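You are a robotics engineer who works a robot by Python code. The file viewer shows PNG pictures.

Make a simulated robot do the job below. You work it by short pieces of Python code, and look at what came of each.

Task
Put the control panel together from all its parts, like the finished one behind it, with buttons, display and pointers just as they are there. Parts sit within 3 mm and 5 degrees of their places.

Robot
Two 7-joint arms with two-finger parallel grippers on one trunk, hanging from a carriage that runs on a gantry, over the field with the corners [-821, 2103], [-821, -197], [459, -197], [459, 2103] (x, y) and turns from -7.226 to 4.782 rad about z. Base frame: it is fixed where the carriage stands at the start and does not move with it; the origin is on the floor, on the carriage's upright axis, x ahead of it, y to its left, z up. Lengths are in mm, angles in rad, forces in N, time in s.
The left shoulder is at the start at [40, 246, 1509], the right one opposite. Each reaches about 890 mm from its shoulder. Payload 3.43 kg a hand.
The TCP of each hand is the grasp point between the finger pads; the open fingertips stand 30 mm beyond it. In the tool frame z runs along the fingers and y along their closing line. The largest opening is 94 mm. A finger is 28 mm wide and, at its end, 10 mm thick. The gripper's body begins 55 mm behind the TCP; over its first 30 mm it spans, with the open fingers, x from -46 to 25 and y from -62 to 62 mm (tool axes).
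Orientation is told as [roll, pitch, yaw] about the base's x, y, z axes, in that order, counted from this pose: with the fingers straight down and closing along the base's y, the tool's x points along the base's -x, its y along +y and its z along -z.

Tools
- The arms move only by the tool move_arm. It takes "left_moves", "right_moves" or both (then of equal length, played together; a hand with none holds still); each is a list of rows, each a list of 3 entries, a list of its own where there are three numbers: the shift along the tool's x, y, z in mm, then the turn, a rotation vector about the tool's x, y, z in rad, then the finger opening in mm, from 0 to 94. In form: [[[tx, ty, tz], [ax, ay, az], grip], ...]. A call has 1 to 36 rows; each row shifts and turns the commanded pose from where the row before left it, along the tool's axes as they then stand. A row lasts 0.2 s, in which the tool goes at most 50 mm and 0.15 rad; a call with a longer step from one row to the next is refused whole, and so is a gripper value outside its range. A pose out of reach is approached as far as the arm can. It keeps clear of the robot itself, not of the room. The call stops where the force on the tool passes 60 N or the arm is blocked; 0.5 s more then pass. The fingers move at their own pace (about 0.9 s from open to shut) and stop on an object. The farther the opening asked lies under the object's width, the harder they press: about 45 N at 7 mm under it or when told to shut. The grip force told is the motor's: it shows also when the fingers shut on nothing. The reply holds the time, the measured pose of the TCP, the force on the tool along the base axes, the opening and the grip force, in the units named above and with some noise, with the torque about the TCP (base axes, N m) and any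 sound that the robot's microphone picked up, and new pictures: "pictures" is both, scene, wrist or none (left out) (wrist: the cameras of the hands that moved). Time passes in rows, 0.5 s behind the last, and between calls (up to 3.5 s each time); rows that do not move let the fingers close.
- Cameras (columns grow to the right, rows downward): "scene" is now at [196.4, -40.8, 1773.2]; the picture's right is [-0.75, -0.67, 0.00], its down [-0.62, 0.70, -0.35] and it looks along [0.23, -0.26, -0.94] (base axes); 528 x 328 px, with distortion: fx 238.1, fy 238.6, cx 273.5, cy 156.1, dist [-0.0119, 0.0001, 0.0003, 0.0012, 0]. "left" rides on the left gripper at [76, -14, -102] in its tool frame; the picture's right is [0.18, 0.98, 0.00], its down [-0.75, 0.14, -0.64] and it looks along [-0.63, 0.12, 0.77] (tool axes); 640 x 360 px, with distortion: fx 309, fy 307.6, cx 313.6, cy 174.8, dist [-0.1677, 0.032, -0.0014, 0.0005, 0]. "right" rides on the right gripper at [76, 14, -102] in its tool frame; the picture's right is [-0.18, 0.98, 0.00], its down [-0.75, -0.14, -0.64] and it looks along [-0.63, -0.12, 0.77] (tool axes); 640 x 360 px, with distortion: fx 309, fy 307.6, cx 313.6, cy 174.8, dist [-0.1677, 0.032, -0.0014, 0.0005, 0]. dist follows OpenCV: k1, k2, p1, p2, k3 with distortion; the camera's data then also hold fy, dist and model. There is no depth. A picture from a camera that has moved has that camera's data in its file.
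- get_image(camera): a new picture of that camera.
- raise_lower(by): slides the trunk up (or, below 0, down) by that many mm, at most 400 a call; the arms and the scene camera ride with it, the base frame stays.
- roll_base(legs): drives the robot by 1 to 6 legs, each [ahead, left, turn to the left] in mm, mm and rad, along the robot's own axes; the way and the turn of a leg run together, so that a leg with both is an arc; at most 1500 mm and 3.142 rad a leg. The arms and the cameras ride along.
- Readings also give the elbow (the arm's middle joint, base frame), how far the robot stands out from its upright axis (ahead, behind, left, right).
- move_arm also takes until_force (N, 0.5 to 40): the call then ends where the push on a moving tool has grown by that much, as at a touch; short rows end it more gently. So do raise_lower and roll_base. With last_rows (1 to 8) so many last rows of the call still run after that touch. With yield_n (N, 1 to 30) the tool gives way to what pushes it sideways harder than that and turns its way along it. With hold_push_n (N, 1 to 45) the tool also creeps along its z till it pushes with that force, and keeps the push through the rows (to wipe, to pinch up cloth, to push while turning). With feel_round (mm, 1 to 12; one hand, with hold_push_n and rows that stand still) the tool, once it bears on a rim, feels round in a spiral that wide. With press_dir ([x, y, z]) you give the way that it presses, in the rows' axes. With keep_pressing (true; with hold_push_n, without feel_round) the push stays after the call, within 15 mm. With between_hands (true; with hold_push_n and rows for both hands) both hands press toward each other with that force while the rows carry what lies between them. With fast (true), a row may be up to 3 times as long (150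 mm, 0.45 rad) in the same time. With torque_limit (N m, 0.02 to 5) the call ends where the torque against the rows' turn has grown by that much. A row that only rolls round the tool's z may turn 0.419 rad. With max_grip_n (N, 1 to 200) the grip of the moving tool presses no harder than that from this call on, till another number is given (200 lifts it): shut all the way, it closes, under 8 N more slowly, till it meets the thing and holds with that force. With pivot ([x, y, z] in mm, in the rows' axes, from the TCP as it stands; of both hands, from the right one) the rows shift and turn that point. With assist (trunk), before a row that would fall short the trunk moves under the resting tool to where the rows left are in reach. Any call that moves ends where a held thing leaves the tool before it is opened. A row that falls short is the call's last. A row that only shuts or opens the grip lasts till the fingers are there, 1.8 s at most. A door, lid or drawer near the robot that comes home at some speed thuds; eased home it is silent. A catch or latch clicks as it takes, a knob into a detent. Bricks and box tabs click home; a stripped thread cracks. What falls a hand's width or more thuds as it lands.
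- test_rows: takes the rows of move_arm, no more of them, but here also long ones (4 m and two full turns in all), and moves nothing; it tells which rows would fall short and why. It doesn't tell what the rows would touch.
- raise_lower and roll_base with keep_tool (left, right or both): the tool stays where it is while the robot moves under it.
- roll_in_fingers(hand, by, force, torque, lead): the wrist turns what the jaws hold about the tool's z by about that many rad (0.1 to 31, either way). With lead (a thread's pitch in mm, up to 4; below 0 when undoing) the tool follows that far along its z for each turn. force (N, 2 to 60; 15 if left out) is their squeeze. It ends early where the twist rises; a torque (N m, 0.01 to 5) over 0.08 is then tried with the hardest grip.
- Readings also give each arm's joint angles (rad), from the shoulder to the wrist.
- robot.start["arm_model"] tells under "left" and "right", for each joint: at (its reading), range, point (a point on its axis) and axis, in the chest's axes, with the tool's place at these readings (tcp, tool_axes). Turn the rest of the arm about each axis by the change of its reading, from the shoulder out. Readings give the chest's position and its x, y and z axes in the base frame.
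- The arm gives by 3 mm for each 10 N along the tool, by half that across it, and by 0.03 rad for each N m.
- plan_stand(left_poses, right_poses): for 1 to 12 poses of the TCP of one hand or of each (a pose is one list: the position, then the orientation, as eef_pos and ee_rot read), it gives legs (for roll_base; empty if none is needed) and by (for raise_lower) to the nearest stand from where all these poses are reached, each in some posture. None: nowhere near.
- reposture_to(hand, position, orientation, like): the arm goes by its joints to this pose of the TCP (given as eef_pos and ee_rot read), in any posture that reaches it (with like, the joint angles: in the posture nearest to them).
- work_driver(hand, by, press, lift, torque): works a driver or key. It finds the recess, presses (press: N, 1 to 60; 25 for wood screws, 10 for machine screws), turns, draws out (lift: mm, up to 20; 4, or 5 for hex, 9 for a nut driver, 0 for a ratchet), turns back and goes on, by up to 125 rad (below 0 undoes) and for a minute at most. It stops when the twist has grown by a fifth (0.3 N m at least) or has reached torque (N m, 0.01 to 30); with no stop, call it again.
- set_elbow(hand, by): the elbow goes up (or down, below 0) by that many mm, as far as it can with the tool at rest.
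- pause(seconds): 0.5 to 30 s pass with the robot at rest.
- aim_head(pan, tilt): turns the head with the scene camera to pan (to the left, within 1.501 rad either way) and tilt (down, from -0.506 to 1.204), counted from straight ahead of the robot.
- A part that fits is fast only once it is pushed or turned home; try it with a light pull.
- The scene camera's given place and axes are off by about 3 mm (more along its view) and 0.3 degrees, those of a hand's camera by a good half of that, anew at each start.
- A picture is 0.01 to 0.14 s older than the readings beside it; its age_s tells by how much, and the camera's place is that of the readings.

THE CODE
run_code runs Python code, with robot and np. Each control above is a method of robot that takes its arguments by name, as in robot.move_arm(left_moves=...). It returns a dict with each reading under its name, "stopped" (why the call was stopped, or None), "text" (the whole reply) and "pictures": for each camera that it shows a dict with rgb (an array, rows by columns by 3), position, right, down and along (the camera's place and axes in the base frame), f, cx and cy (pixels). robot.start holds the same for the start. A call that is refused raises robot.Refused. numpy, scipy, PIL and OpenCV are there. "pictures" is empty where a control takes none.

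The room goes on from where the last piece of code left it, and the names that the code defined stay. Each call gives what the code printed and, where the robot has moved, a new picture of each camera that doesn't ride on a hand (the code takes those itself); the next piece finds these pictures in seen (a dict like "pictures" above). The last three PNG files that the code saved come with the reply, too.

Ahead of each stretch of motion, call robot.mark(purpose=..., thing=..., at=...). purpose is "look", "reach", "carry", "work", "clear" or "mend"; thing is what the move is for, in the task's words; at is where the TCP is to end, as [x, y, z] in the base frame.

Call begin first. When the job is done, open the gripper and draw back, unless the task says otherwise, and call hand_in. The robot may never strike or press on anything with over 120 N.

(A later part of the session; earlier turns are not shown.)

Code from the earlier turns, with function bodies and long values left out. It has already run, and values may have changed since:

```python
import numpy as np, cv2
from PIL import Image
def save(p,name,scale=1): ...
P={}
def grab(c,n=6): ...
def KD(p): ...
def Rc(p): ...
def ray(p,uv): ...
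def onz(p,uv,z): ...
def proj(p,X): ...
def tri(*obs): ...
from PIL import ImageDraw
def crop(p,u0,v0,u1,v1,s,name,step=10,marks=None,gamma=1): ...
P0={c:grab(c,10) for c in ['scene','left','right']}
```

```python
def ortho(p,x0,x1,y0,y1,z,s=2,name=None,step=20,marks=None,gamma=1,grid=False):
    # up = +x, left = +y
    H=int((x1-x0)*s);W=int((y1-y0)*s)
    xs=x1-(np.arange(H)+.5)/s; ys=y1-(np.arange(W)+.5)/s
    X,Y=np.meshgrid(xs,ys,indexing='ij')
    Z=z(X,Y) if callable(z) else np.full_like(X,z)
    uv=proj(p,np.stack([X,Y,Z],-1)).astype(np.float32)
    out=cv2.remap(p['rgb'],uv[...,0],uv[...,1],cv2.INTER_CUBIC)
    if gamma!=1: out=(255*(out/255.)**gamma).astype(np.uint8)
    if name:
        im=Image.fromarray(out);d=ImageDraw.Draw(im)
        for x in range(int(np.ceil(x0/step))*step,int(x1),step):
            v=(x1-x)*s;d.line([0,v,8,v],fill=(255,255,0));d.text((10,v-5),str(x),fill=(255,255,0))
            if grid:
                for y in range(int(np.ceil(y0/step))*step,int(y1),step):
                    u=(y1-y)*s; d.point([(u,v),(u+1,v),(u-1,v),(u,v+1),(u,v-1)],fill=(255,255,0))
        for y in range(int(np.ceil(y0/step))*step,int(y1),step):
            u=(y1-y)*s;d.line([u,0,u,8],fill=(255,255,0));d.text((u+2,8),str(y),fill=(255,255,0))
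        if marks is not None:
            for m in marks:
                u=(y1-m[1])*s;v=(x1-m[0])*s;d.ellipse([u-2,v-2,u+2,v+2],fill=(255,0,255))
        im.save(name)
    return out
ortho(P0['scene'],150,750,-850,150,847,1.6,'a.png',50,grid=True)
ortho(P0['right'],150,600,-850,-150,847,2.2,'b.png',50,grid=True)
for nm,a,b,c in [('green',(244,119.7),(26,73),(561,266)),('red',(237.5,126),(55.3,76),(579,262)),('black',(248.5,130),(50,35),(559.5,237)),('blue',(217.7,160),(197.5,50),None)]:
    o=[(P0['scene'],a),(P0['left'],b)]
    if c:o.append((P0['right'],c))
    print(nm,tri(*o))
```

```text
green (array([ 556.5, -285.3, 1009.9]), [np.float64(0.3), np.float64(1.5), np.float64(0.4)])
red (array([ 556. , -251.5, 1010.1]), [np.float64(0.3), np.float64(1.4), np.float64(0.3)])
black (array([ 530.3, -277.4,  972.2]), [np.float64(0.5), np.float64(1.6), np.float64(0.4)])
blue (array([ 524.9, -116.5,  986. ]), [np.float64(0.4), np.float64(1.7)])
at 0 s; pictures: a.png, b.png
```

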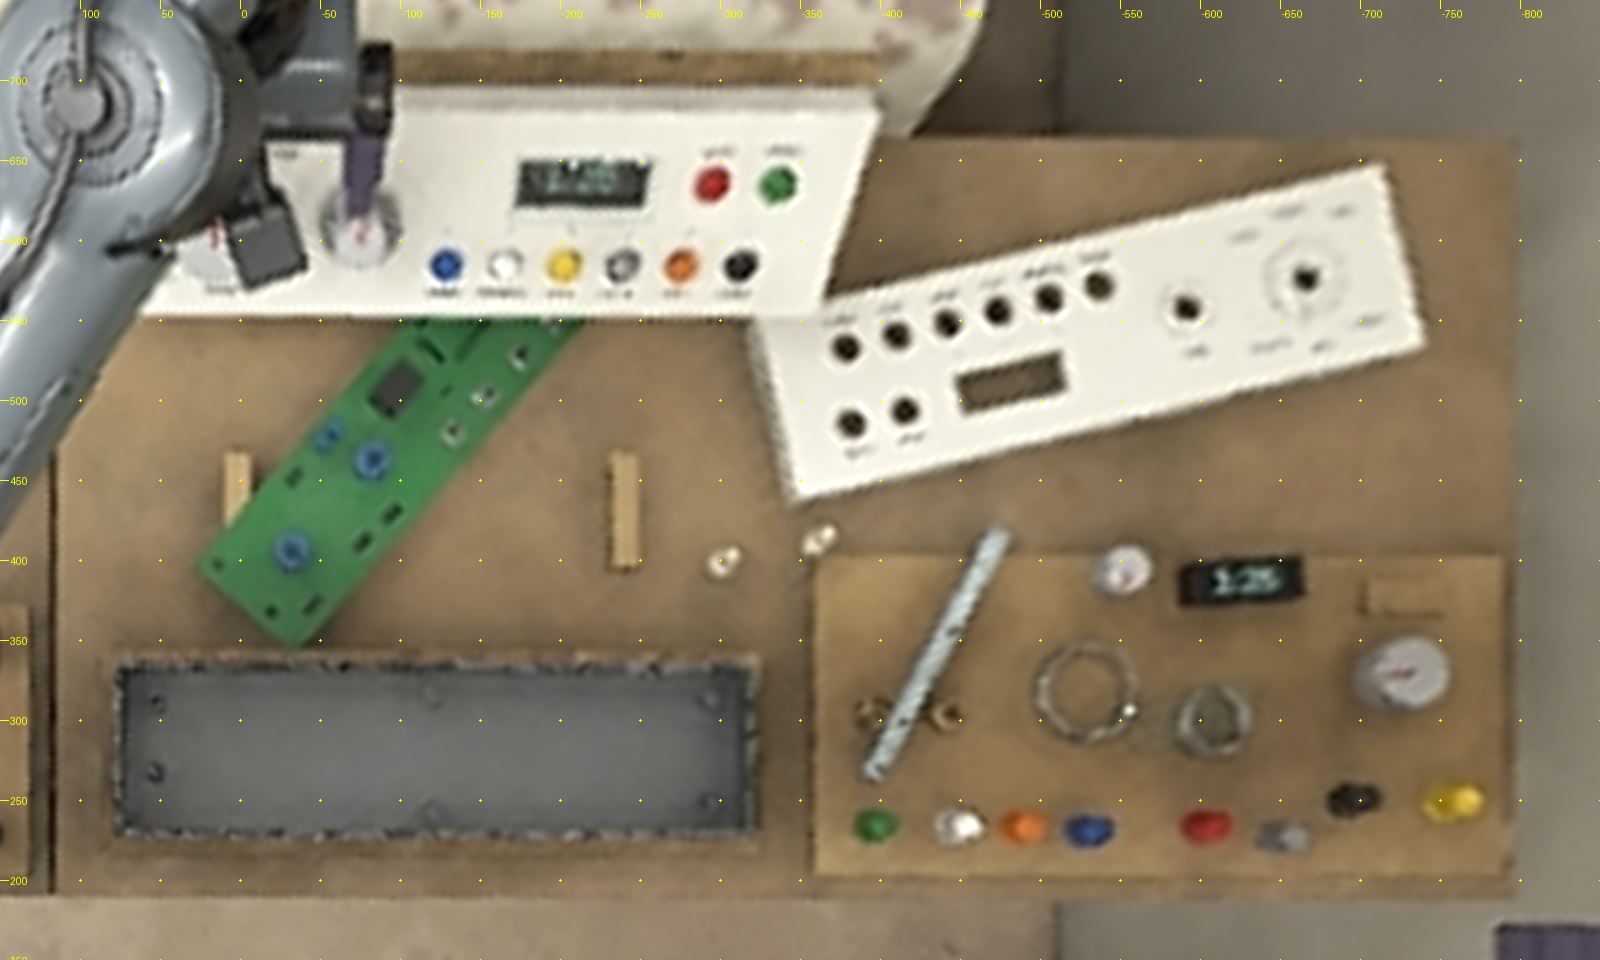

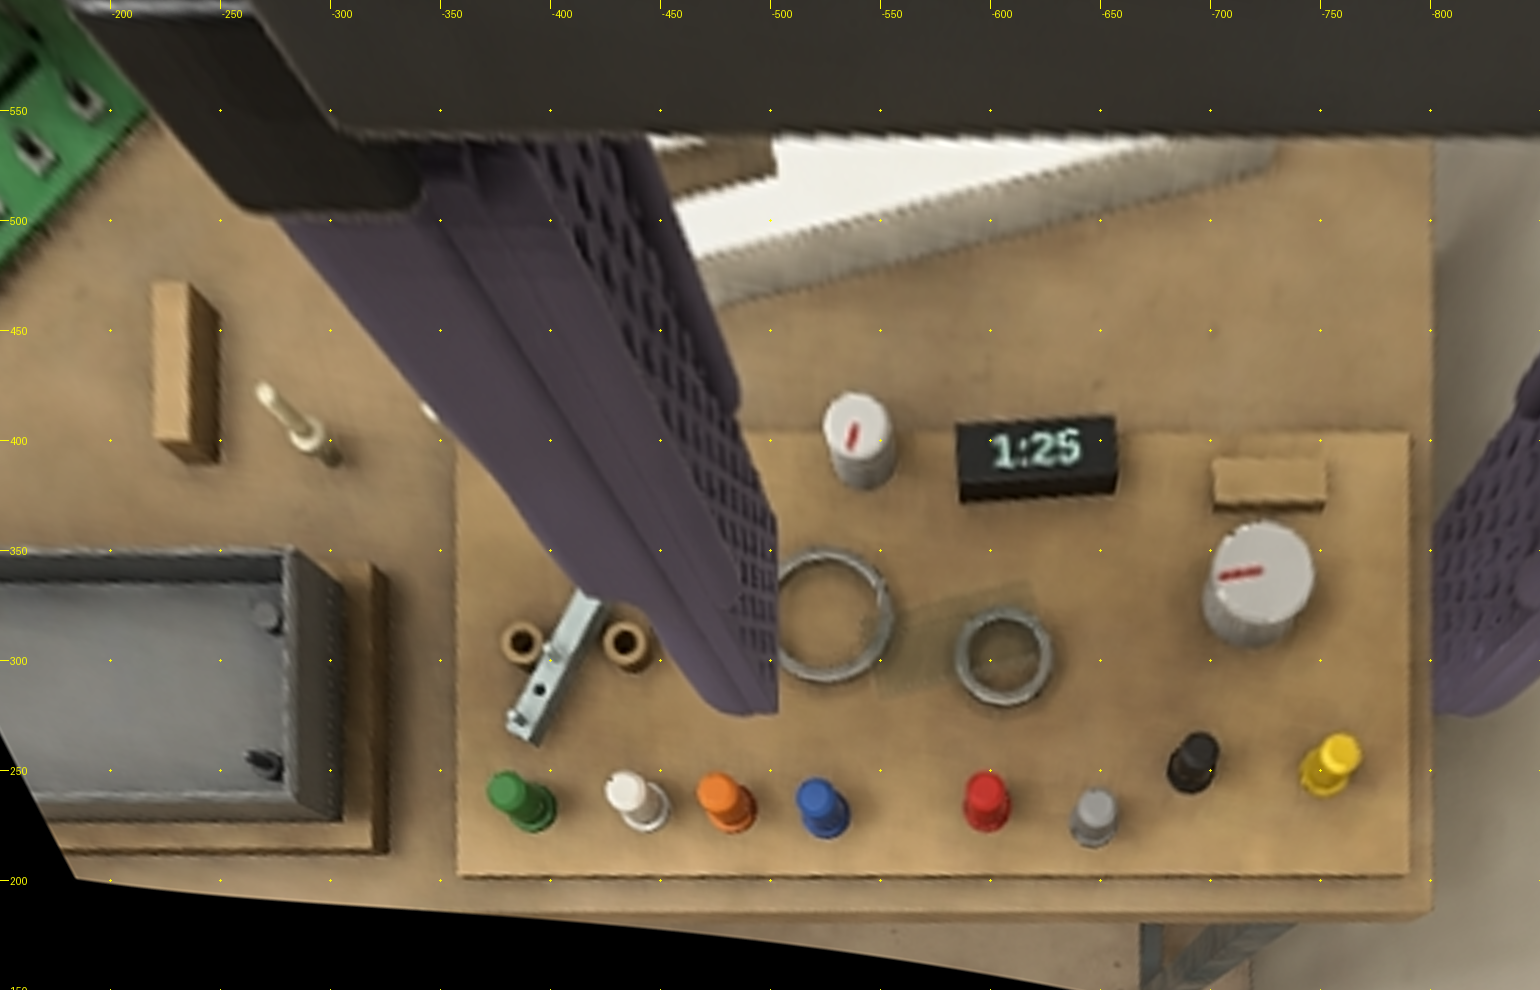

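```python
from scipy.spatial.transform import Rotation as Rot
R0=np.diag([-1.,1,-1])
def RPY(r,p,y): return Rot.from_euler('xyz',[r,p,y]).as_matrix()@R0
def toRPY(R): return Rot.from_matrix(R@R0.T).as_euler('xyz')
S,Rr,L=P0['scene'],P0['right'],P0['left']
print('housing top far right',tri((S,(293.7,166)),(Rr,(548.6,106))))
print('housing top near right',tri((S,(314,182.7)),(Rr,(564,35))))
print('post far',tri((S,(293.7,173.5)),(Rr,(559,86.5))))
print('post near',tri((S,(306,184.5)),(Rr,(571,44))))
print('rest',tri((S,(270.7,169)),(Rr,(572.5,127))),tri((S,(258,158)),(Rr,(561,159.5))))
print('shaft top',tri((S,(279.2,157)),(Rr,(543.8,141))))
print('enc',tri((S,(230.3,187.7)),(Rr,(634.5,148))))
print('sw',tri((S,(236,176)),(Rr,(603.5,157.7))),tri((S,(235.7,168.5)),(Rr,(589.5,168.8)),(L,(181,11))))
print('disp',tri((S,(331,102.7)),(Rr,(321.7,167.5))),tri((S,(322,114)),(Rr,(365,160))))
print('knob',tri((S,(353,101.7)),(Rr,(272,138.7))),tri((S,(317.5,119.3)),(Rr,(392,154.3))))
print('ring',tri((S,(342.3,123.7)),(Rr,(344,105))))
print('guide',tri((S,(315,155)),(Rr,(488.3,75))))
crop(P0['right'],540,150,640,310,8,'a.png',gamma=0.7)
crop(P0['right'],320,75,420,135,14,'b.png',gamma=0.9)
crop(P0['right'],280,160,450,230,8,'c.png',gamma=1.3)
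```

```text
housing top far right (array([ 329.3, -309.1,  881. ]), [np.float64(0.1), np.float64(0.3)])
housing top near right (array([ 227.1, -310.1,  877.6]), [np.float64(0.2), np.float64(0.5)])
post far (array([ 309.4, -288.7,  866.6]), [np.float64(0.5), np.float64(1.3)])
post near (array([ 245.5, -286.8,  866.6]), [np.float64(0.4), np.float64(1.2)])
rest (array([ 387.9, -240.9,  867.8]), [np.float64(0.9), np.float64(2.2)]) (array([ 456.3, -240.4,  868.1]), [np.float64(1.1), np.float64(2.5)])
shaft top (array([ 395.5, -298.9,  880.2]), [np.float64(0.3), np.float64(0.7)])
enc (array([455.3, -81.4, 867.3]), [np.float64(0.6), np.float64(1.3)])
sw (array([ 476.2, -130.8,  856.7]), [np.float64(0.3), np.float64(0.6)]) (array([ 503.6, -160.2,  865.5]), [np.float64(2.6), np.float64(5.9), np.float64(17.1)])
disp (array([ 399.7, -655.3,  858. ]), [np.float64(0.3), np.float64(0.8)]) (array([ 395.7, -583.9,  858. ]), [np.float64(0.6), np.float64(1.7)])
knob (array([ 327.4, -718.8,  865. ]), [np.float64(0.0), np.float64(0.1)]) (array([ 390.1, -543.3,  864.9]), [np.float64(0.1), np.float64(0.4)])
ring (array([ 299.6, -606.4,  850.6]), [np.float64(0.0), np.float64(0.1)])
guide (array([ 288.7, -404.8,  861. ]), [np.float64(2.3), np.float64(6.8)])
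at 0 s; pictures: a.png, b.png, c.png
```

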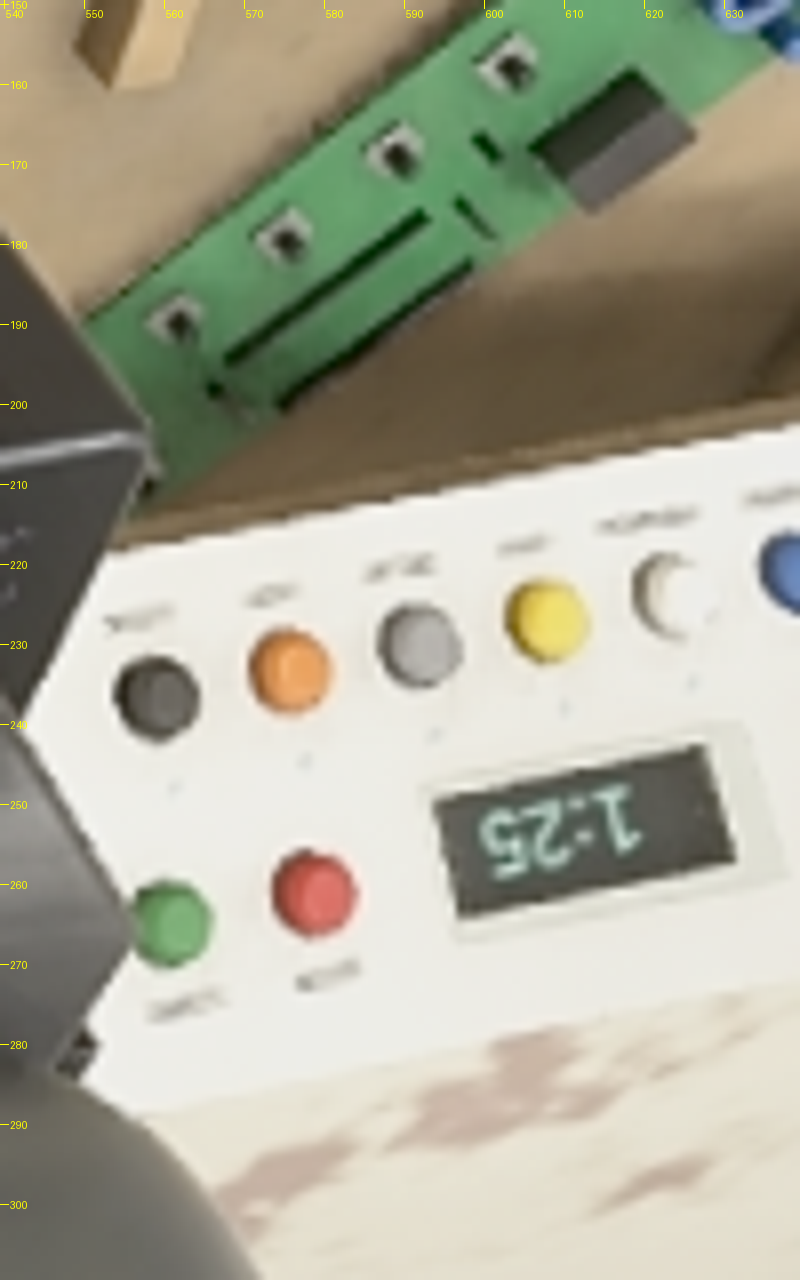

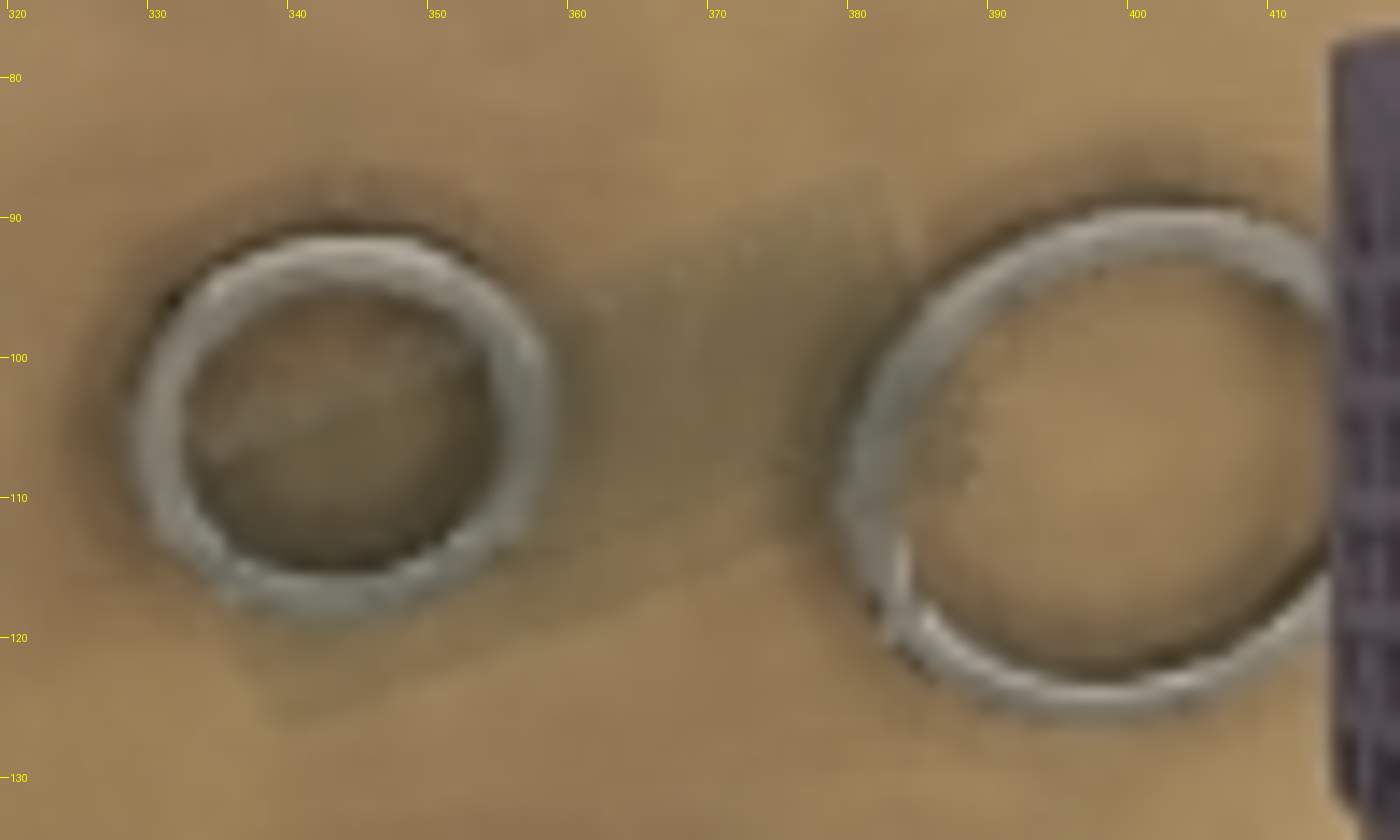

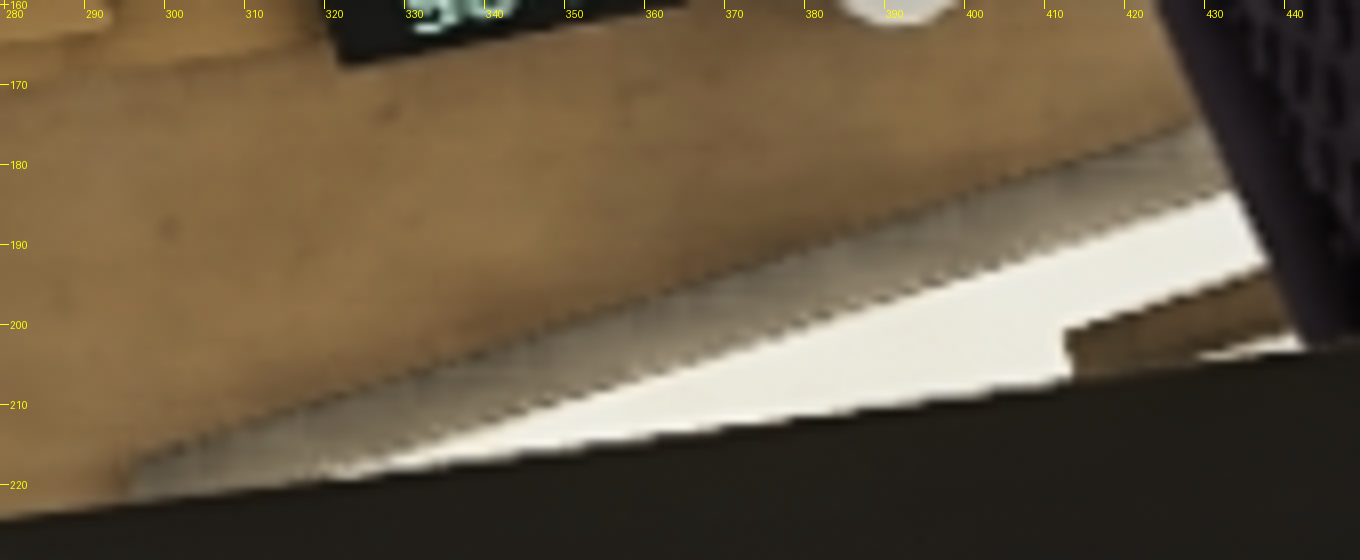

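```python
from scipy.spatial.transform import Slerp
from scipy.optimize import least_squares
ST=dict(robot.start)
def upd(r):
    for k,v in r.items():
        if k not in('pictures',): ST[k]=v
    return r
def pose(h): return np.array(ST[h+'_eef_pos'],float),RPY(*ST[h+'_ee_rot'])
CMD={h:pose(h) for h in('left','right')}
GR={'left':94.,'right':94.}
def rows_from(p0,Ra,samples):
    rows=[];p=p0.copy();R=Ra.copy()
    for q,Q,g in samples:
        rows.append([(R.T@(q-p)).tolist(),Rot.from_matrix(R.T@Q).as_rotvec().tolist(),float(np.clip(g,0,94))]);p=q;R=Q
    return rows
def samples(p0,Ra,g0,wps,v=40,w=0.125,blend=25,ease=True,n=None):
    # wps: list of (pos,R or None,grip or None); rounded corners, eased ends
    Pp=[np.array(p0,float)];Rs=[Ra];G=[g0]
    for wp in wps:
        Pp.append(np.array(wp[0],float));Rs.append(Rs[-1] if wp[1] is None else wp[1]);G.append(G[-1] if wp[2] is None else wp[2])
    cost=[max(np.linalg.norm(Pp[i+1]-Pp[i])/v,np.linalg.norm(Rot.from_matrix(Rs[i].T@Rs[i+1]).as_rotvec())/w,1e-3) for i in range(len(wps))]
    T=np.r_[0,np.cumsum(cost)]
    sl=Slerp(T,Rot.from_matrix(np.array(Rs)))
    Pp=np.array(Pp)
    def pos(t): return np.array([np.interp(t,T,Pp[:,k]) for k in range(3)])
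    N=int(np.ceil(T[-1]))+(2 if ease else 0)
    if n: N=max(N,n)
    N=max(N,1)
    sp=np.ones(N)
    if ease and N>=4: sp[0]=.45;sp[-1]=.3;sp[-2]=.7
    elif ease and N==3: sp[:]=[.8,1,.5]
    ts=np.cumsum(sp)/sp.sum()*T[-1]
    out=[]
    for t in ts:
        t=min(t,T[-1]); b=min(blend/v,t,T[-1]-t)
        q=np.mean([pos(t+b*s) for s in np.linspace(-1,1,7)],0)
        i=min(np.searchsorted(T,t-1e-9),len(T)-1)
        out.append((q,sl([t]).as_matrix()[0],G[max(i,1)]))
    return out
def show(r,hs=('left','right')):
    s='t=%.1f stopped=%s'%(r['time'],r['stopped'])
    for h in hs:
        s+='\n %s p=%s rpy=%s F=%s M=%s open=%.1f gf=%.1f q=%s'%(h,r[h+'_eef_pos'],r[h+'_ee_rot'],r[h+'_ft_force'],r[h+'_moment'],r[h+'_opening'],r[h+'_grasp_force'],np.round(r[h+'_joint angles'],2).tolist())
    known=('time','left_','right_','trunk travel','robot x','stands out','chest','head pan')
    for l in r['text'].split('\n'):
        if l.strip() and not l.startswith(known): s+='\n | '+l
    print(s)
def test(h,wps,start=None,**k):
    p,R=start or CMD[h]
    rows=rows_from(p,R,[(np.array(w[0],float),w[1],94) for w in wps])
    r=robot.test_rows(**{h+'_moves':rows});print(r['text']);return r
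AM=robot.start['arm_model']
def fk(h,q,full=False):
    m=AM[h];R=np.eye(3);t=np.zeros(3);pts=[]
    for i in range(7):
        a=np.array(m['axis'][i]);c=np.array(m['point'][i]);pts.append(R@c+t)
        Ri=Rot.from_rotvec(a/np.linalg.norm(a)*(q[i]-m['at'][i])).as_matrix()
        t=t+R@(c-Ri@c);R=R@Ri
    p=R@np.array(m['tcp'])+t;Q=R@np.array(m['tool_axes']).T
    return (p,Q,pts) if full else (p,Q)
def ik(h,p,R,q0,chest=None,wq=1.0):
    chest=np.array(ST['chest position'] if chest is None else chest,float)
    rg=np.array(AM[h]['range']);q0=np.clip(q0,rg[:,0]+1e-3,rg[:,1]-1e-3)
    def f(q):
        a,A=fk(h,q);return np.r_[a+chest-p,200*Rot.from_matrix(A@R.T).as_rotvec(),wq*(q-q0)]
    s=least_squares(f,q0,bounds=(rg[:,0],rg[:,1]))
    return s.x,np.linalg.norm(s.fun[:6]),fk(h,s.x,True)[2][3]+chest
for h in('left','right'):
    pts=fk(h,AM[h]['at'],True)[2]; print(h,[round(np.linalg.norm(pts[i+1]-pts[i])) for i in range(6)])
test('left',[((290,-40,1120),RPY(0,0,0)),((350,0,1000),RPY(0,0,-0.73)),((440,-60,885),RPY(0,0,-0.73))])
test('right',[((250,-755,885),RPY(0,0,0))])
test('right',[((395,-620,885),RPY(0,0,1.57))])
test('right',[((395,-620,885),RPY(0,0,-1.57))])
test('right',[((282,-250,900),RPY(0,0,1.57))])
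test('right',[((282,0,900),RPY(0,0,0))])
```

```text
left [73, 102, 239, 285, 78, 55]
right [73, 102, 239, 285, 78, 55]
left hand would fall short: row 1, 2, 3 (row 1: the arm would meet the robot's body; short by 209.0 mm and 0.0 rad; another posture of the arm reaches the last pose; with assist the robot looks for a place from which the rows are in reach)
every row is in reach
every row is in reach
every row is in reach
every row is in reach
every row is in reach
at 0 s; pictures: scene
```

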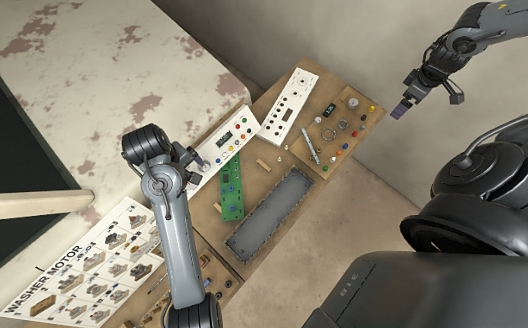

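```python
for tgt in [(400,0,1158),(350,50,1158),(300,50,1158),(300,0,1100),(400,0,1100)]:
    print(tgt,end=' ');test('left',[(tgt,RPY(0,0,0))])
rng=np.random.default_rng(0)
def postures(h,p,R,n=40):
    rg=np.array(AM[h]['range']);out=[]
    for i in range(n):
        q,e,el=ik(h,np.array(p,float),R,rng.uniform(rg[:,0],rg[:,1]),wq=0.05)
        if e<1: out.append((np.min(np.minimum(q-rg[:,0],rg[:,1]-q)),q,el))
    out.sort(key=lambda a:-a[0])
    for m,q,el in out[:8]: print(round(m,2),q.round(2),el.round(0))
print('look'); postures('left',(290,-40,1080),RPY(0,0,-0.3))
print('grasp'); postures('left',(440,-60,885),RPY(0,0,-0.73))
print('right grasp'); postures('right',(440,-60,885),RPY(0,0,-0.73))
```

```text
(400, 0, 1158) left hand would fall short: row 1 (row 1: joint 6 at its end (1 is at the shoulder); short by 99.0 mm and 0.0 rad; another posture of the arm reaches the last pose; with assist the robot looks for a place from which the rows are in reach)
(350, 50, 1158) left hand would fall short: row 1 (row 1: joint 6 at its end (1 is at the shoulder); short by 160.0 mm and 0.0 rad; another posture of the arm reaches the last pose; with assist the robot looks for a place from which the rows are in reach)
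(300, 50, 1158) left hand would fall short: row 1 (row 1: joint 6 at its end (1 is at the shoulder); short by 208.0 mm and 0.0 rad; another posture of the arm reaches the last pose; with assist the robot looks for a place from which the rows are in reach)
(300, 0, 1100) left hand would fall short: row 1 (row 1: the arm would meet the robot's body; short by 202.0 mm and 0.0 rad; another posture of the arm reaches the last pose; with assist the robot looks for a place from which the rows are in reach)
(400, 0, 1100) every row is in reach
look
0.07 [-0.08 -0.09 -0.71  1.92 -0.33 -1.94  0.72] [  37.  196. 1174.]
0.06 [ 0.13  0.08 -1.05  1.92  0.43 -1.95  0.33] [ 101.  247. 1176.]
0.04 [ 0.19  0.1  -1.12  1.91  0.59 -1.96  0.25] [ 118.  253. 1179.]
0.03 [-0.14 -0.21 -0.57  1.9  -0.69 -1.98  0.9 ] [  19.  160. 1182.]
0.0 [ 0.31  0.12 -1.27  1.88  0.88 -2.01  0.12] [ 152.  260. 1189.]
0.0 [ 1.72 -0.2  -2.27  1.89 -0.83 -0.06 -3.  ] [ 366.  155. 1541.]
0.0 [ 1.72 -0.2  -2.27  1.89 -0.83 -0.06 -3.  ] [ 366.  155. 1541.]
grasp
0.22 [ 0.56 -0.18 -0.85  0.67 -0.68 -1.08  0.71] [ 231.  164. 1242.]
0.2 [ 0.44 -0.2  -0.71  0.77 -0.42 -1.21  0.38] [ 202.  161. 1224.]
0.19 [ 0.42 -0.21 -0.68  0.79 -0.32 -1.23  0.27] [ 194.  158. 1221.]
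0.19 [ 0.75 -0.22 -1.23  0.5  -0.92 -0.74  1.15] [ 269.  146. 1280.]
0.18 [ 0.39 -0.22 -0.65  0.81 -0.23 -1.24  0.17] [ 187.  154. 1218.]
0.18 [ 0.77 -0.22 -1.28  0.48 -0.94 -0.69  1.19] [ 271.  143. 1284.]
0.17 [ 0.79 -0.24 -1.35  0.47 -0.95 -0.63  1.24] [ 274.  139. 1289.]
0.16 [ 0.8  -0.24 -1.37  0.46 -0.96 -0.61  1.26] [ 275.  137. 1290.]
right grasp
0.45 [ 0.33  0.05 -0.56  1.07 -0.72 -1.25  1.95] [ 173. -245. 1197.]
0.41 [ 0.26  0.01 -0.49  1.12 -0.5  -1.31  1.69] [ 152. -233. 1189.]
0.33 [ 0.18 -0.07 -0.43  1.16 -0.03 -1.35  1.2 ] [ 127. -207. 1184.]
0.28 [ 0.16 -0.12 -0.41  1.15  0.2  -1.35  0.96] [ 122. -192. 1184.]
0.21 [ 0.16 -0.19 -0.37  1.12  0.48 -1.31  0.66] [ 121. -169. 1189.]
0.17 [ 0.17 -0.23 -0.34  1.1   0.61 -1.29  0.52] [ 123. -157. 1192.]
0.0 [ 0.89  0.16 -1.63  0.97 -1.01 -0.44  3.  ] [ 301. -268. 1294.]
0.0 [ 0.22 -0.4  -0.11  1.    0.92 -1.11  0.07] [ 136. -110. 1214.]
at 0 s; pictures: scene
```

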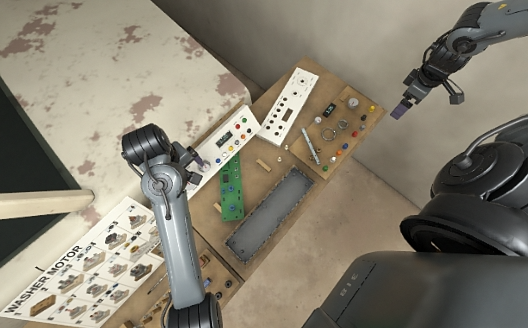

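```python
_test=test
def test(h,wps,start=None,**k):
    p,R=start or CMD[h]
    rows=rows_from(p,R,[(np.array(w[0],float),w[1],94) for w in wps])
    r=robot.test_rows(**{h+'_moves':rows});print(r['text']);return r
for dy in (0,60,100,140):
    print('dy',dy)
    for yaw in(0,1.57,-0.84):
        print(' R knob',yaw,end=' ');test('right',[((282,-300,980),RPY(0,0,yaw)),((282,10+dy,980),RPY(0,0,yaw)),((282,10+dy,900),RPY(0,0,yaw))])
    print(' L pcb',end=' ');test('left',[((440,-13+dy,1090),RPY(0,0,0)),((350,-60+dy,1000),RPY(0,0,0)),((455,-81+dy,890),RPY(0,0,0)),((282,-70+dy,950),RPY(0,0,-.84)),((282,-70+dy,890),RPY(0,0,-.84))])
print(robot.plan_stand(left_poses=[[455,-81,890,0,0,0],[282,-70,890,0,0,-.84],[300,-60,1050,0,0,0]],right_poses=[[250,-755,885,0,0,0],[282,10,900,0,0,0],[530,-490,885,0,0,1.8],[530,-490,885,0,0,-1.33],[260,-170,900,0,0,-1.57]]))
```

```text
dy 0
 R knob 0 every row is in reach
 R knob 1.57 every row is in reach
 R knob -0.84 right hand would fall short: row 2, 3 (row 2: joint 5, 7 at its end (1 is at the shoulder); short by 268.0 mm and 0.0 rad; another posture of the arm reaches the last pose; with assist the robot looks for a place from which the rows are in reach)
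 L pcb left hand would fall short: row 3 (row 3: the arm would meet the robot's body; short by 104.0 mm and 0.0 rad; another posture of the arm reaches the last pose; with assist the robot looks for a place from which the rows are in reach)
dy 60
 R knob 0 right hand would fall short: row 2, 3 (row 2: the arm would meet the other arm; short by 56.0 mm and 0.0 rad; another posture of the arm reaches the last pose; with assist the robot looks for a place from which the rows are in reach)
 R knob 1.57 right hand would fall short: row 2, 3 (row 2: the arm would meet the other arm; short by 62.0 mm and 0.0 rad; another posture of the arm reaches the last pose; with assist the robot looks for a place from which the rows are in reach)
 R knob -0.84 right hand would fall short: row 2, 3 (row 2: joint 5, 7 at its end (1 is at the shoulder); short by 326.0 mm and 0.0 rad; another posture of the arm reaches the last pose; with assist the robot looks for a place from which the rows are in reach)
 L pcb left hand would fall short: row 3 (row 3: the arm would meet the robot's body; short by 46.0 mm and 0.0 rad; another posture of the arm reaches the last pose; with assist the robot looks for a place from which the rows are in reach)
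dy 100
 R knob 0 right hand would fall short: row 2, 3 (row 2: the arm would meet the other arm; short by 97.0 mm and 0.0 rad; another posture of the arm reaches the last pose; with assist the robot looks for a place from which the rows are in reach)
 R knob 1.57 right hand would fall short: row 2, 3 (row 2: the arm would meet the other arm; short by 102.0 mm and 0.0 rad; another posture of the arm reaches the last pose; with assist the robot looks for a place from which the rows are in reach)
 R knob -0.84 right hand would fall short: row 2, 3 (row 2: joint 5, 7 at its end (1 is at the shoulder); short by 367.0 mm and 0.0 rad; another posture of the arm reaches the last pose; with assist the robot looks for a place from which the rows are in reach)
 L pcb every row is in reach
dy 140
 R knob 0 right hand would fall short: row 2, 3 (row 2: the arm would meet the other arm; short by 136.0 mm and 0.0 rad; another posture of the arm reaches the last pose; with assist the robot looks for a place from which the rows are in reach)
 R knob 1.57 right hand would fall short: row 2, 3 (row 2: the arm would meet the other arm; short by 142.0 mm and 0.0 rad; another posture of the arm reaches the last pose; with assist the robot looks for a place from which the rows are in reach)
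 R knob -0.84 right hand would fall short: row 2, 3 (row 2: joint 5, 7 at its end (1 is at the shoulder); short by 407.0 mm and 0.0 rad; the last pose is in reach with the trunk moved by -450.0 mm; with assist the robot looks for a place from which the rows are in reach)
 L pcb every row is in reach
{'stopped': None, 'text': 'legs: [[150.0, -150.0, 0.0]]\nby: 0.0', 'legs': [[150.0, -150.0, 0.0]], 'by': 0.0, 'pictures': {}}
at 0 s; pictures: scene
```

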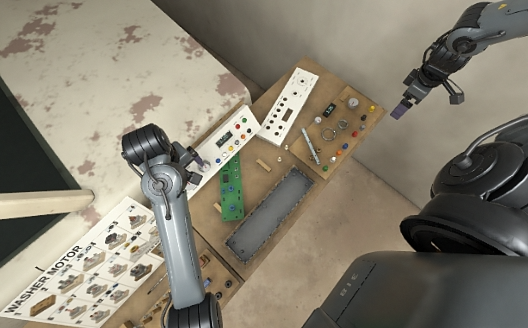

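```python
for ps in ([[282,10,900,0,0,0]],[[282,70,900,0,0,0]],[[282,110,900,0,0,0]],[[282,110,1000,0,0,0]],[[455,-81,890,0,0,0],[282,-70,890,0,0,-.84]],[[530,-490,885,0,0,1.8],[260,-170,900,0,0,-1.57]],[[530,-490,885,0,0,-1.33],[260,-170,900,0,0,1.57]]):
    print('R',ps,robot.plan_stand(right_poses=ps)['text'].replace('\n',' '))
for ps in ([[455,-81,890,0,0,0]],[[282,-70,890,0,0,-.84]],[[300,-60,1050,0,0,0]],[[300,0,1020,0,0,-.3]]):
    print('L',ps,robot.plan_stand(left_poses=ps)['text'].replace('\n',' '))
test('left',[((440,0,1100),RPY(0,0,0)),((330,30,1020),RPY(0,0,-0.3)),((300,230,1020),RPY(0,0,-1.2))])
test('left',[((440,0,1100),RPY(0,0,0)),((300,0,1020),RPY(0,0,-0.2))])
test('left',[((440,0,1100),RPY(0,0,0)),((300,-30,1020),RPY(0,0,-0.2))])
postures('right',(282,10,900),RPY(0,0,0))
print();postures('right',(250,-755,885),RPY(0,0,0))
print();postures('right',(530,-490,885),RPY(0,0,-1.33))
```

```text
R [[282, 10, 900, 0, 0, 0]] legs: [] by: 0.0
R [[282, 70, 900, 0, 0, 0]] legs: [[0.0, 75.0, 0.0]] by: 0.0
R [[282, 110, 900, 0, 0, 0]] legs: [[0.0, 75.0, 0.0]] by: 0.0
R [[282, 110, 1000, 0, 0, 0]] legs: [[0.0, 75.0, 0.0]] by: 0.0
R [[455, -81, 890, 0, 0, 0], [282, -70, 890, 0, 0, -0.84]] legs: [[75.0, 75.0, 0.0]] by: 0.0
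R [[530, -490, 885, 0, 0, 1.8], [260, -170, 900, 0, 0, -1.57]] legs: [[75.0, -75.0, 0.0]] by: -100.0
R [[530, -490, 885, 0, 0, -1.33], [260, -170, 900, 0, 0, 1.57]] legs: [[75.0, -75.0, 0.0]] by: -100.0
L [[455, -81, 890, 0, 0, 0]] legs: [] by: -300.0
L [[282, -70, 890, 0, 0, -0.84]] legs: [] by: -100.0
L [[300, -60, 1050, 0, 0, 0]] legs: [] by: 0.0
L [[300, 0, 1020, 0, 0, -0.3]] legs: [] by: 0.0
every row is in reach
every row is in reach
every row is in reach
0.49 [-0.04  0.09 -0.79  1.53 -0.25 -1.43  1.05] [  48. -253. 1170.]
0.48 [-0.06  0.08 -0.8   1.53 -0.08 -1.43  0.88] [  41. -249. 1170.]
0.46 [-0.08  0.06 -0.81  1.53  0.1  -1.43  0.72] [  35. -243. 1170.]
0.45 [-0.08  0.05 -0.82  1.53  0.18 -1.43  0.64] [  33. -240. 1170.]
0.43 [-0.09  0.02 -0.83  1.52  0.37 -1.43  0.46] [  29. -230. 1170.]
0.43 [ 0.2   0.14 -0.92  1.41 -1.04 -1.29  1.93] [ 126. -267. 1182.]
0.38 [-0.11 -0.02 -0.83  1.49  0.6  -1.41  0.23] [  25. -215. 1172.]
0.32 [-0.12 -0.08 -0.81  1.46  0.82 -1.37 -0.02] [  20. -194. 1174.]

0.16 [ 0.54  0.89 -2.23  0.19  0.01  0.81  1.97] [ 142. -494. 1302.]
0.16 [ 0.54  0.89 -2.22  0.19 -0.01  0.81  1.95] [ 142. -493. 1302.]
0.16 [ 0.54  0.89 -2.22  0.19 -0.01  0.81  1.95] [ 142. -493. 1302.]
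0.16 [ 0.38  0.73  1.04  0.19  0.01 -1.   -1.19] [ 141. -490. 1298.]
0.16 [ 0.54  0.89 -2.23  0.19  0.01  0.81  1.98] [ 142. -494. 1301.]
0.15 [ 0.37  0.73  1.02  0.19 -0.02 -0.99 -1.16] [ 140. -491. 1298.]
0.15 [ 0.54  0.89 -2.21  0.19 -0.02  0.81  1.94] [ 143. -493. 1301.]
0.15 [ 0.54  0.89 -2.24  0.19  0.02  0.81  1.99] [ 141. -493. 1301.]

0.23 [ 0.73  0.27  0.48  0.26  0.25 -1.01  0.58] [ 276. -350. 1289.]
0.21 [ 0.74  0.27  0.49  0.25  0.26 -1.    0.57] [ 277. -351. 1291.]
0.21 [ 0.74  0.27  0.49  0.25  0.26 -1.    0.57] [ 277. -351. 1291.]
0.2 [ 0.71  0.37  0.19  0.24 -0.27 -1.    1.17] [ 268. -372. 1292.]
0.2 [ 0.75  0.28  0.49  0.23  0.27 -0.99  0.56] [ 278. -352. 1293.]
0.16 [ 0.74  0.37  0.16  0.19 -0.28 -0.97  1.19] [ 273. -374. 1299.]
0.15 [ 0.74  0.38  0.16  0.18 -0.29 -0.96  1.19] [ 274. -374. 1300.]
0.12 [ 0.79  0.29  0.5   0.15  0.28 -0.95  0.54] [ 285. -357. 1304.]
at 0 s; pictures: scene
```

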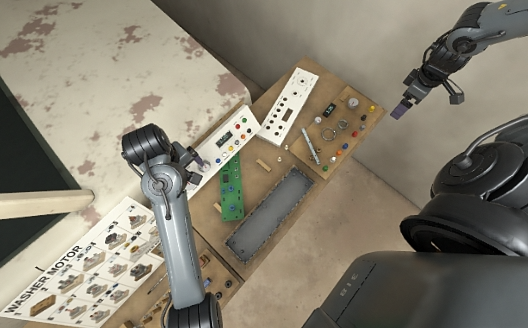

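```python
def T_(h,wps,dz=0,dy=0):
    p,R=CMD[h]
    rows=rows_from(p,R,[(np.array(w[0],float)+[0,dy,dz],RPY(0,0,w[1]),94) for w in wps])
    return robot.test_rows(**{h+'_moves':rows})['text'][:150]
for dz in (60,120,200):
    print('dz',dz)
    print(' pcb',T_('right',[((300,-400,1000),0),((350,-150,980),0),((455,-81,890),0),((282,-70,950),-.84),((282,-70,890),-.84)],dz))
    print(' pcb2',T_('right',[((300,-400,1000),0.7),((350,-150,980),1.57),((455,-81,890),1.57),((282,-70,950),.73),((282,-70,890),.73)],dz))
    print(' fas',T_('right',[((300,-400,1000),0),((530,-490,885),-1.33),((400,-500,950),0),((260,-170,950),1.57)],dz))
    print(' fas2',T_('right',[((300,-400,1000),0),((530,-490,885),1.8),((400,-500,950),3.2),((260,-170,950),4.71)],dz))
    print(' but',T_('right',[((250,-755,885),0),((250,-755,960),0),((260,-170,950),0),((260,-170,890),0),((260,-170,890),1.57),((250,-755,885),1.57)],dz))
```

```text
dz 60
 pcb right hand would fall short: row 3, 4, 5 (row 3: the arm would meet the other arm; short by 25.0 mm and 0.0 rad; another posture of the arm reaches th
 pcb2 right hand would fall short: row 3 (row 3: the arm would meet the other arm; short by 20.0 mm and 0.0 rad; another posture of the arm reaches the last
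 fas every row is in reach
 fas2 every row is in reach
 but every row is in reach
dz 120
 pcb right hand would fall short: row 3, 4, 5 (row 3: the arm would meet the other arm; short by 17.0 mm and 0.0 rad; another posture of the arm reaches th
 pcb2 right hand would fall short: row 3 (row 3: the arm would meet the other arm; short by 17.0 mm and 0.0 rad; another posture of the arm reaches the last
 fas every row is in reach
 fas2 every row is in reach
 but right hand would fall short: row 3 (row 3: joint 5, 7 at its end (1 is at the shoulder); short by 10.0 mm and 0.0 rad; another posture of the arm reac
dz 200
 pcb right hand would fall short: row 2, 3, 4, 5 (row 2: joint 5, 7 at its end (1 is at the shoulder); short by 43.0 mm and 0.0 rad; another posture of the
 pcb2 right hand would fall short: row 3, 4, 5 (row 3: the arm would meet the other arm; short by 18.0 mm and 0.0 rad; another posture of the arm reaches th
 fas every row is in reach
 fas2 every row is in reach
 but right hand would fall short: row 3, 4 (row 3: joint 4, 5, 7 at its end (1 is at the shoulder); short by 67.0 mm and 0.0 rad; another posture of the ar
at 0 s; pictures: scene
```

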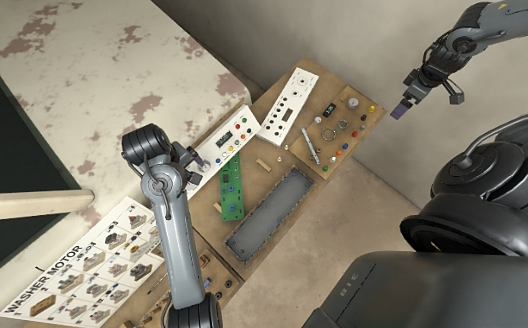

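```python
def go(h,wps,v=40,w=0.125,blend=25,ease=True,n=None,tail=0,check=True,quiet=False,**kw):
    p,R=CMD[h]
    sm=samples(p,R,GR[h],wps,v,w,blend,ease,n)
    sm=sm+[sm[-1]]*tail
    rows=rows_from(p,R,sm)
    assert len(rows)<=36,len(rows)
    if check:
        t=robot.test_rows(**{h+'_moves':rows})['text']
        if 'every row' not in t:
            print('NOT MOVED:',t);return None
    r=upd(robot.move_arm(**{h+'_moves':rows},**kw))
    GR[h]=sm[-1][2]
    if r['stopped'] or 'hold_push_n' in kw or 'yield_n' in kw: CMD[h]=pose(h)
    else: CMD[h]=(sm[-1][0],sm[-1][1])
    if not quiet: show(r,(h,)); print(' rows',len(rows),'err',(pose(h)[0]-sm[-1][0]).round(1))
    return r
for t in [((262,-10,1020),RPY(0,0,-0.1)),((290,-10,1010),RPY(0,0.12,-0.1)),((275,0,1010),RPY(0,0.05,-0.15))]:
    test('left',[((440,0,1100),RPY(0,0,0)),t])
```

```text
every row is in reach
every row is in reach
every row is in reach
at 0 s; pictures: scene
```

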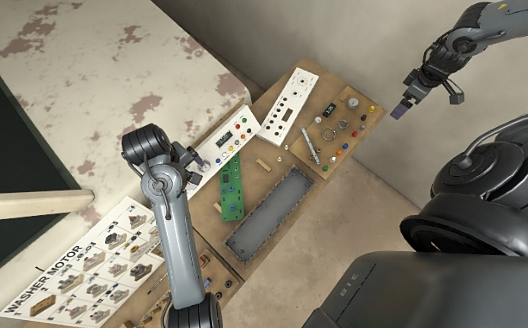

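```python
robot.mark(purpose='look',thing='circuit board and housing',at=[265,-10,1015])
r=go('left',[((440,-10,1100),RPY(0,0,-0.03),None),((265,-10,1015),RPY(0,0,-0.15),None)])
L1=grab('left');S1=grab('scene')
def view(p,name,s=2.4,gamma=1):
    rgb=p['rgb'][::-1,::-1]
    if gamma!=1: rgb=(255*(rgb/255.)**gamma).astype(np.uint8)
    save(np.ascontiguousarray(rgb),name,s)
crop(L1,0,0,640,260,2,'a.png',step=20,gamma=.8)
ortho(S1,150,750,-450,250,860,2,'b.png',50,grid=True)
```

```text
t=2.2 stopped=None
 left p=[261.7, -10.2, 1015.4] rpy=[-0.005, -0.001, -0.147] F=[0.4, 0.0, -0.6] M=[0.01, -0.06, 0.04] open=94.0 gf=0.0 q=[-0.05, 0.15, -0.95, 1.91, 0.26, -1.76, 0.55]
 | left joints allow a turn about the tool's z of: [3.665, -2.967]
 rows 9 err [-3.3 -0.2  0.4]
at 2 s; pictures: scene, a.png, b.png
```

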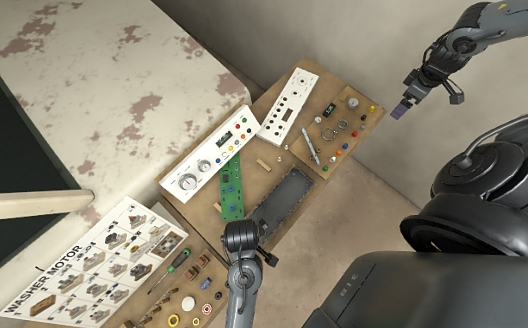

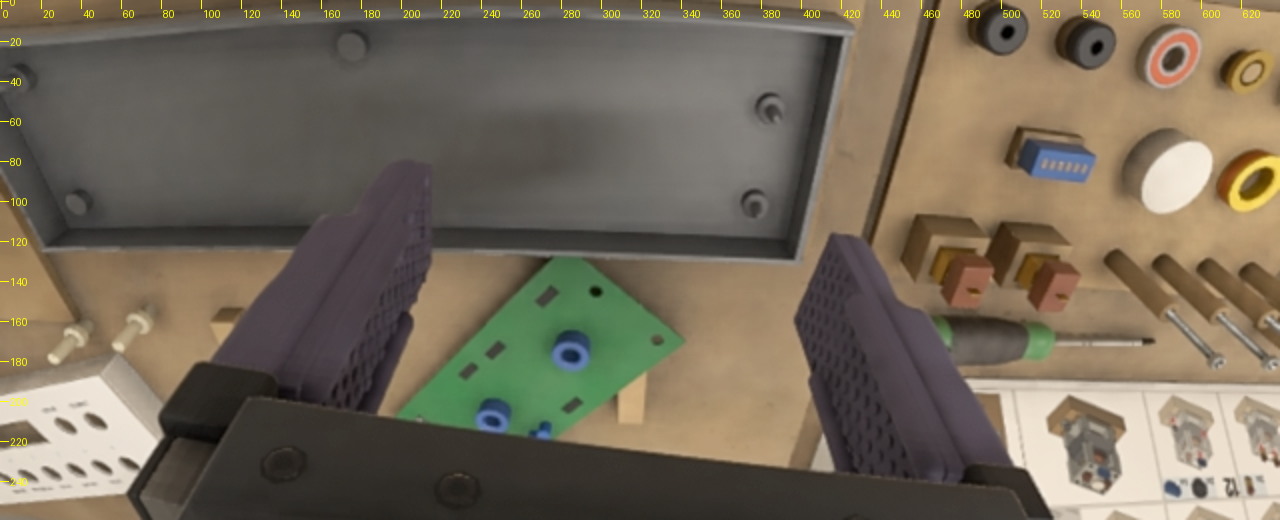

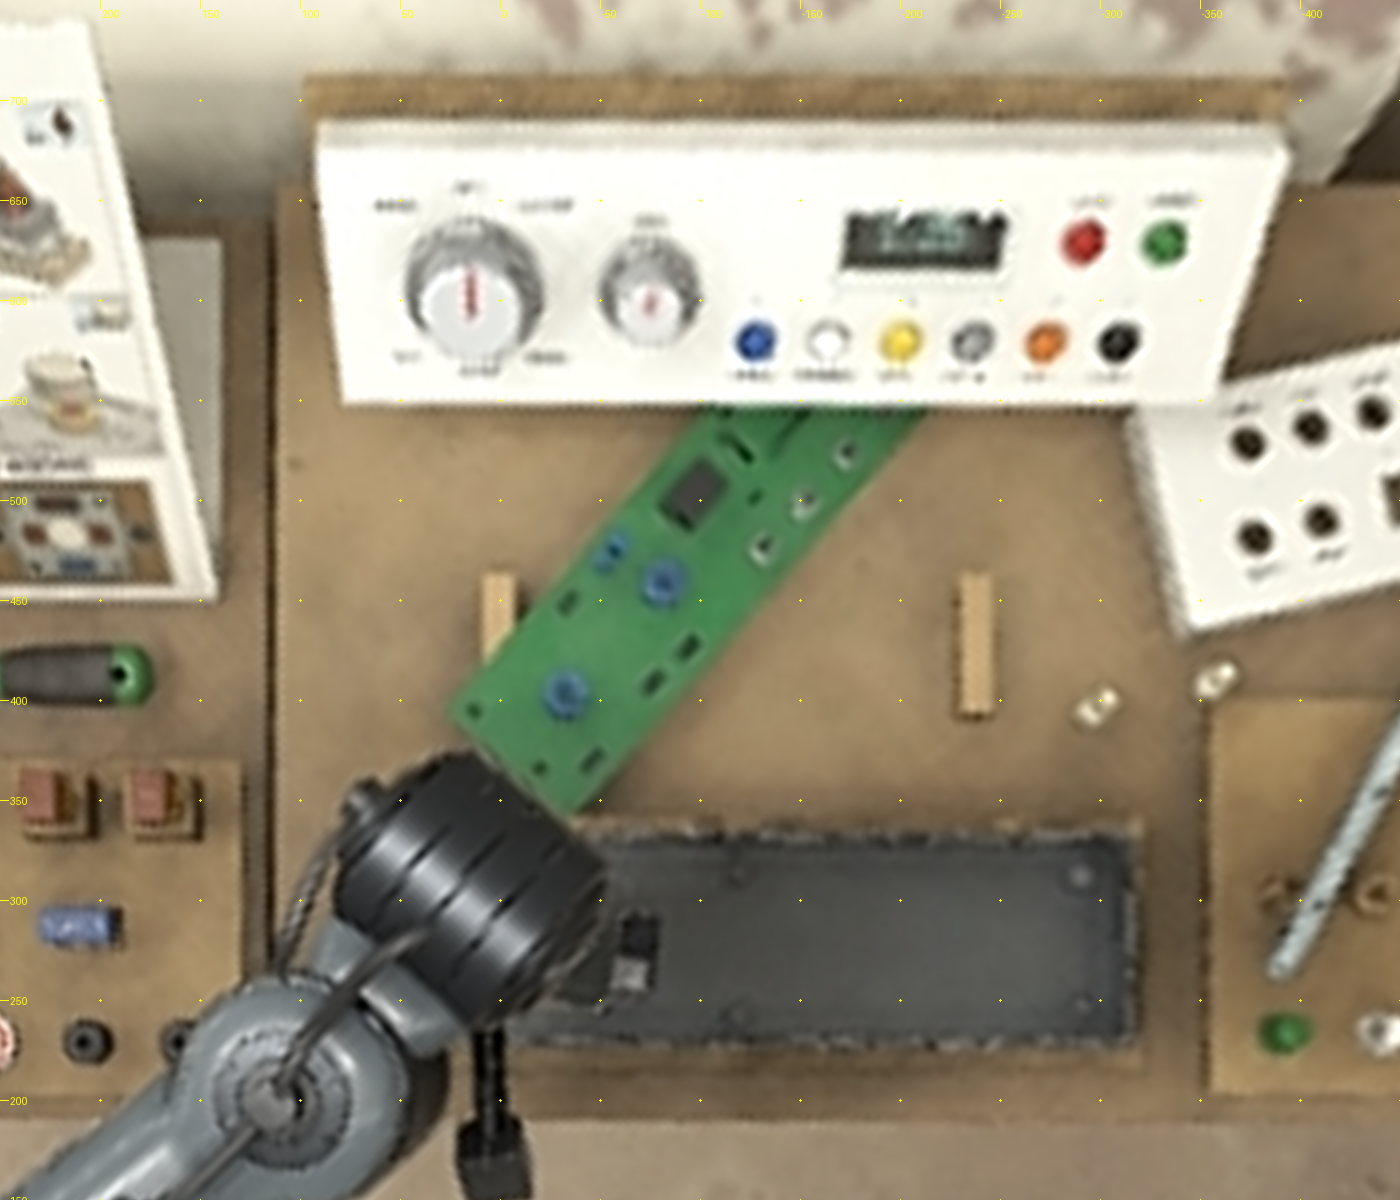

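```python
print(L1['position'],L1['right'],L1['down'],L1['along']);print(ST['text'])
crop(L1,330,0,450,140,9,'a.png',gamma=.7)
crop(L1,190,115,350,225,9,'b.png',gamma=.9)
crop(L1,0,0,130,250,6,'c.png',gamma=.7)
```

```text
[ 184.9  -14.9 1117.5] [-0.0383  0.9993 -0.0051] [0.7658 0.0327 0.6423] [ 0.642   0.0208 -0.7665]
time: 2.2
left_eef_pos: [261.7, -10.2, 1015.4]
left_ee_rot: [-0.005, -0.001, -0.147]
left_ft_force: [0.4, 0.0, -0.6]
left_moment: [0.01, -0.06, 0.04]
left_opening: 94.0
left_grasp_force: 0.0
left_joint angles: [-0.054, 0.15, -0.948, 1.908, 0.26, -1.756, 0.552]
left_elbow: [39.5, 272.2, 1171.3]
right_eef_pos: [167.0, -626.3, 1148.0]
right_ee_rot: [0.001, -0.001, 0.0]
right_ft_force: [0.2, 0.0, -0.3]
right_moment: [0.0, 0.03, 0.0]
right_opening: 94.1
right_grasp_force: 0.1
right_joint angles: [0.258, 2.089, -1.246, 1.967, -0.545, 0.168, 1.655]
right_elbow: [14.4, -553.0, 1647.9]
left joints allow a turn about the tool's z of: [3.665, -2.967]
trunk travel left (down, up): [-662.0, 119.0]
robot x, y, heading: [2.0, -0.7, -0.001]
stands out: [316.0, 94.0, 346.0, 689.0]
chest position: [-0.5, 1.1, 1510.2]
chest axes: [[1.0, 0.0, 0.0], [0.0, 1.0, 0.0], [0.0, 0.0, 1.0]]
head pan, tilt: [-0.843, 1.216]
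at 2 s; pictures: a.png, b.png, c.png
```

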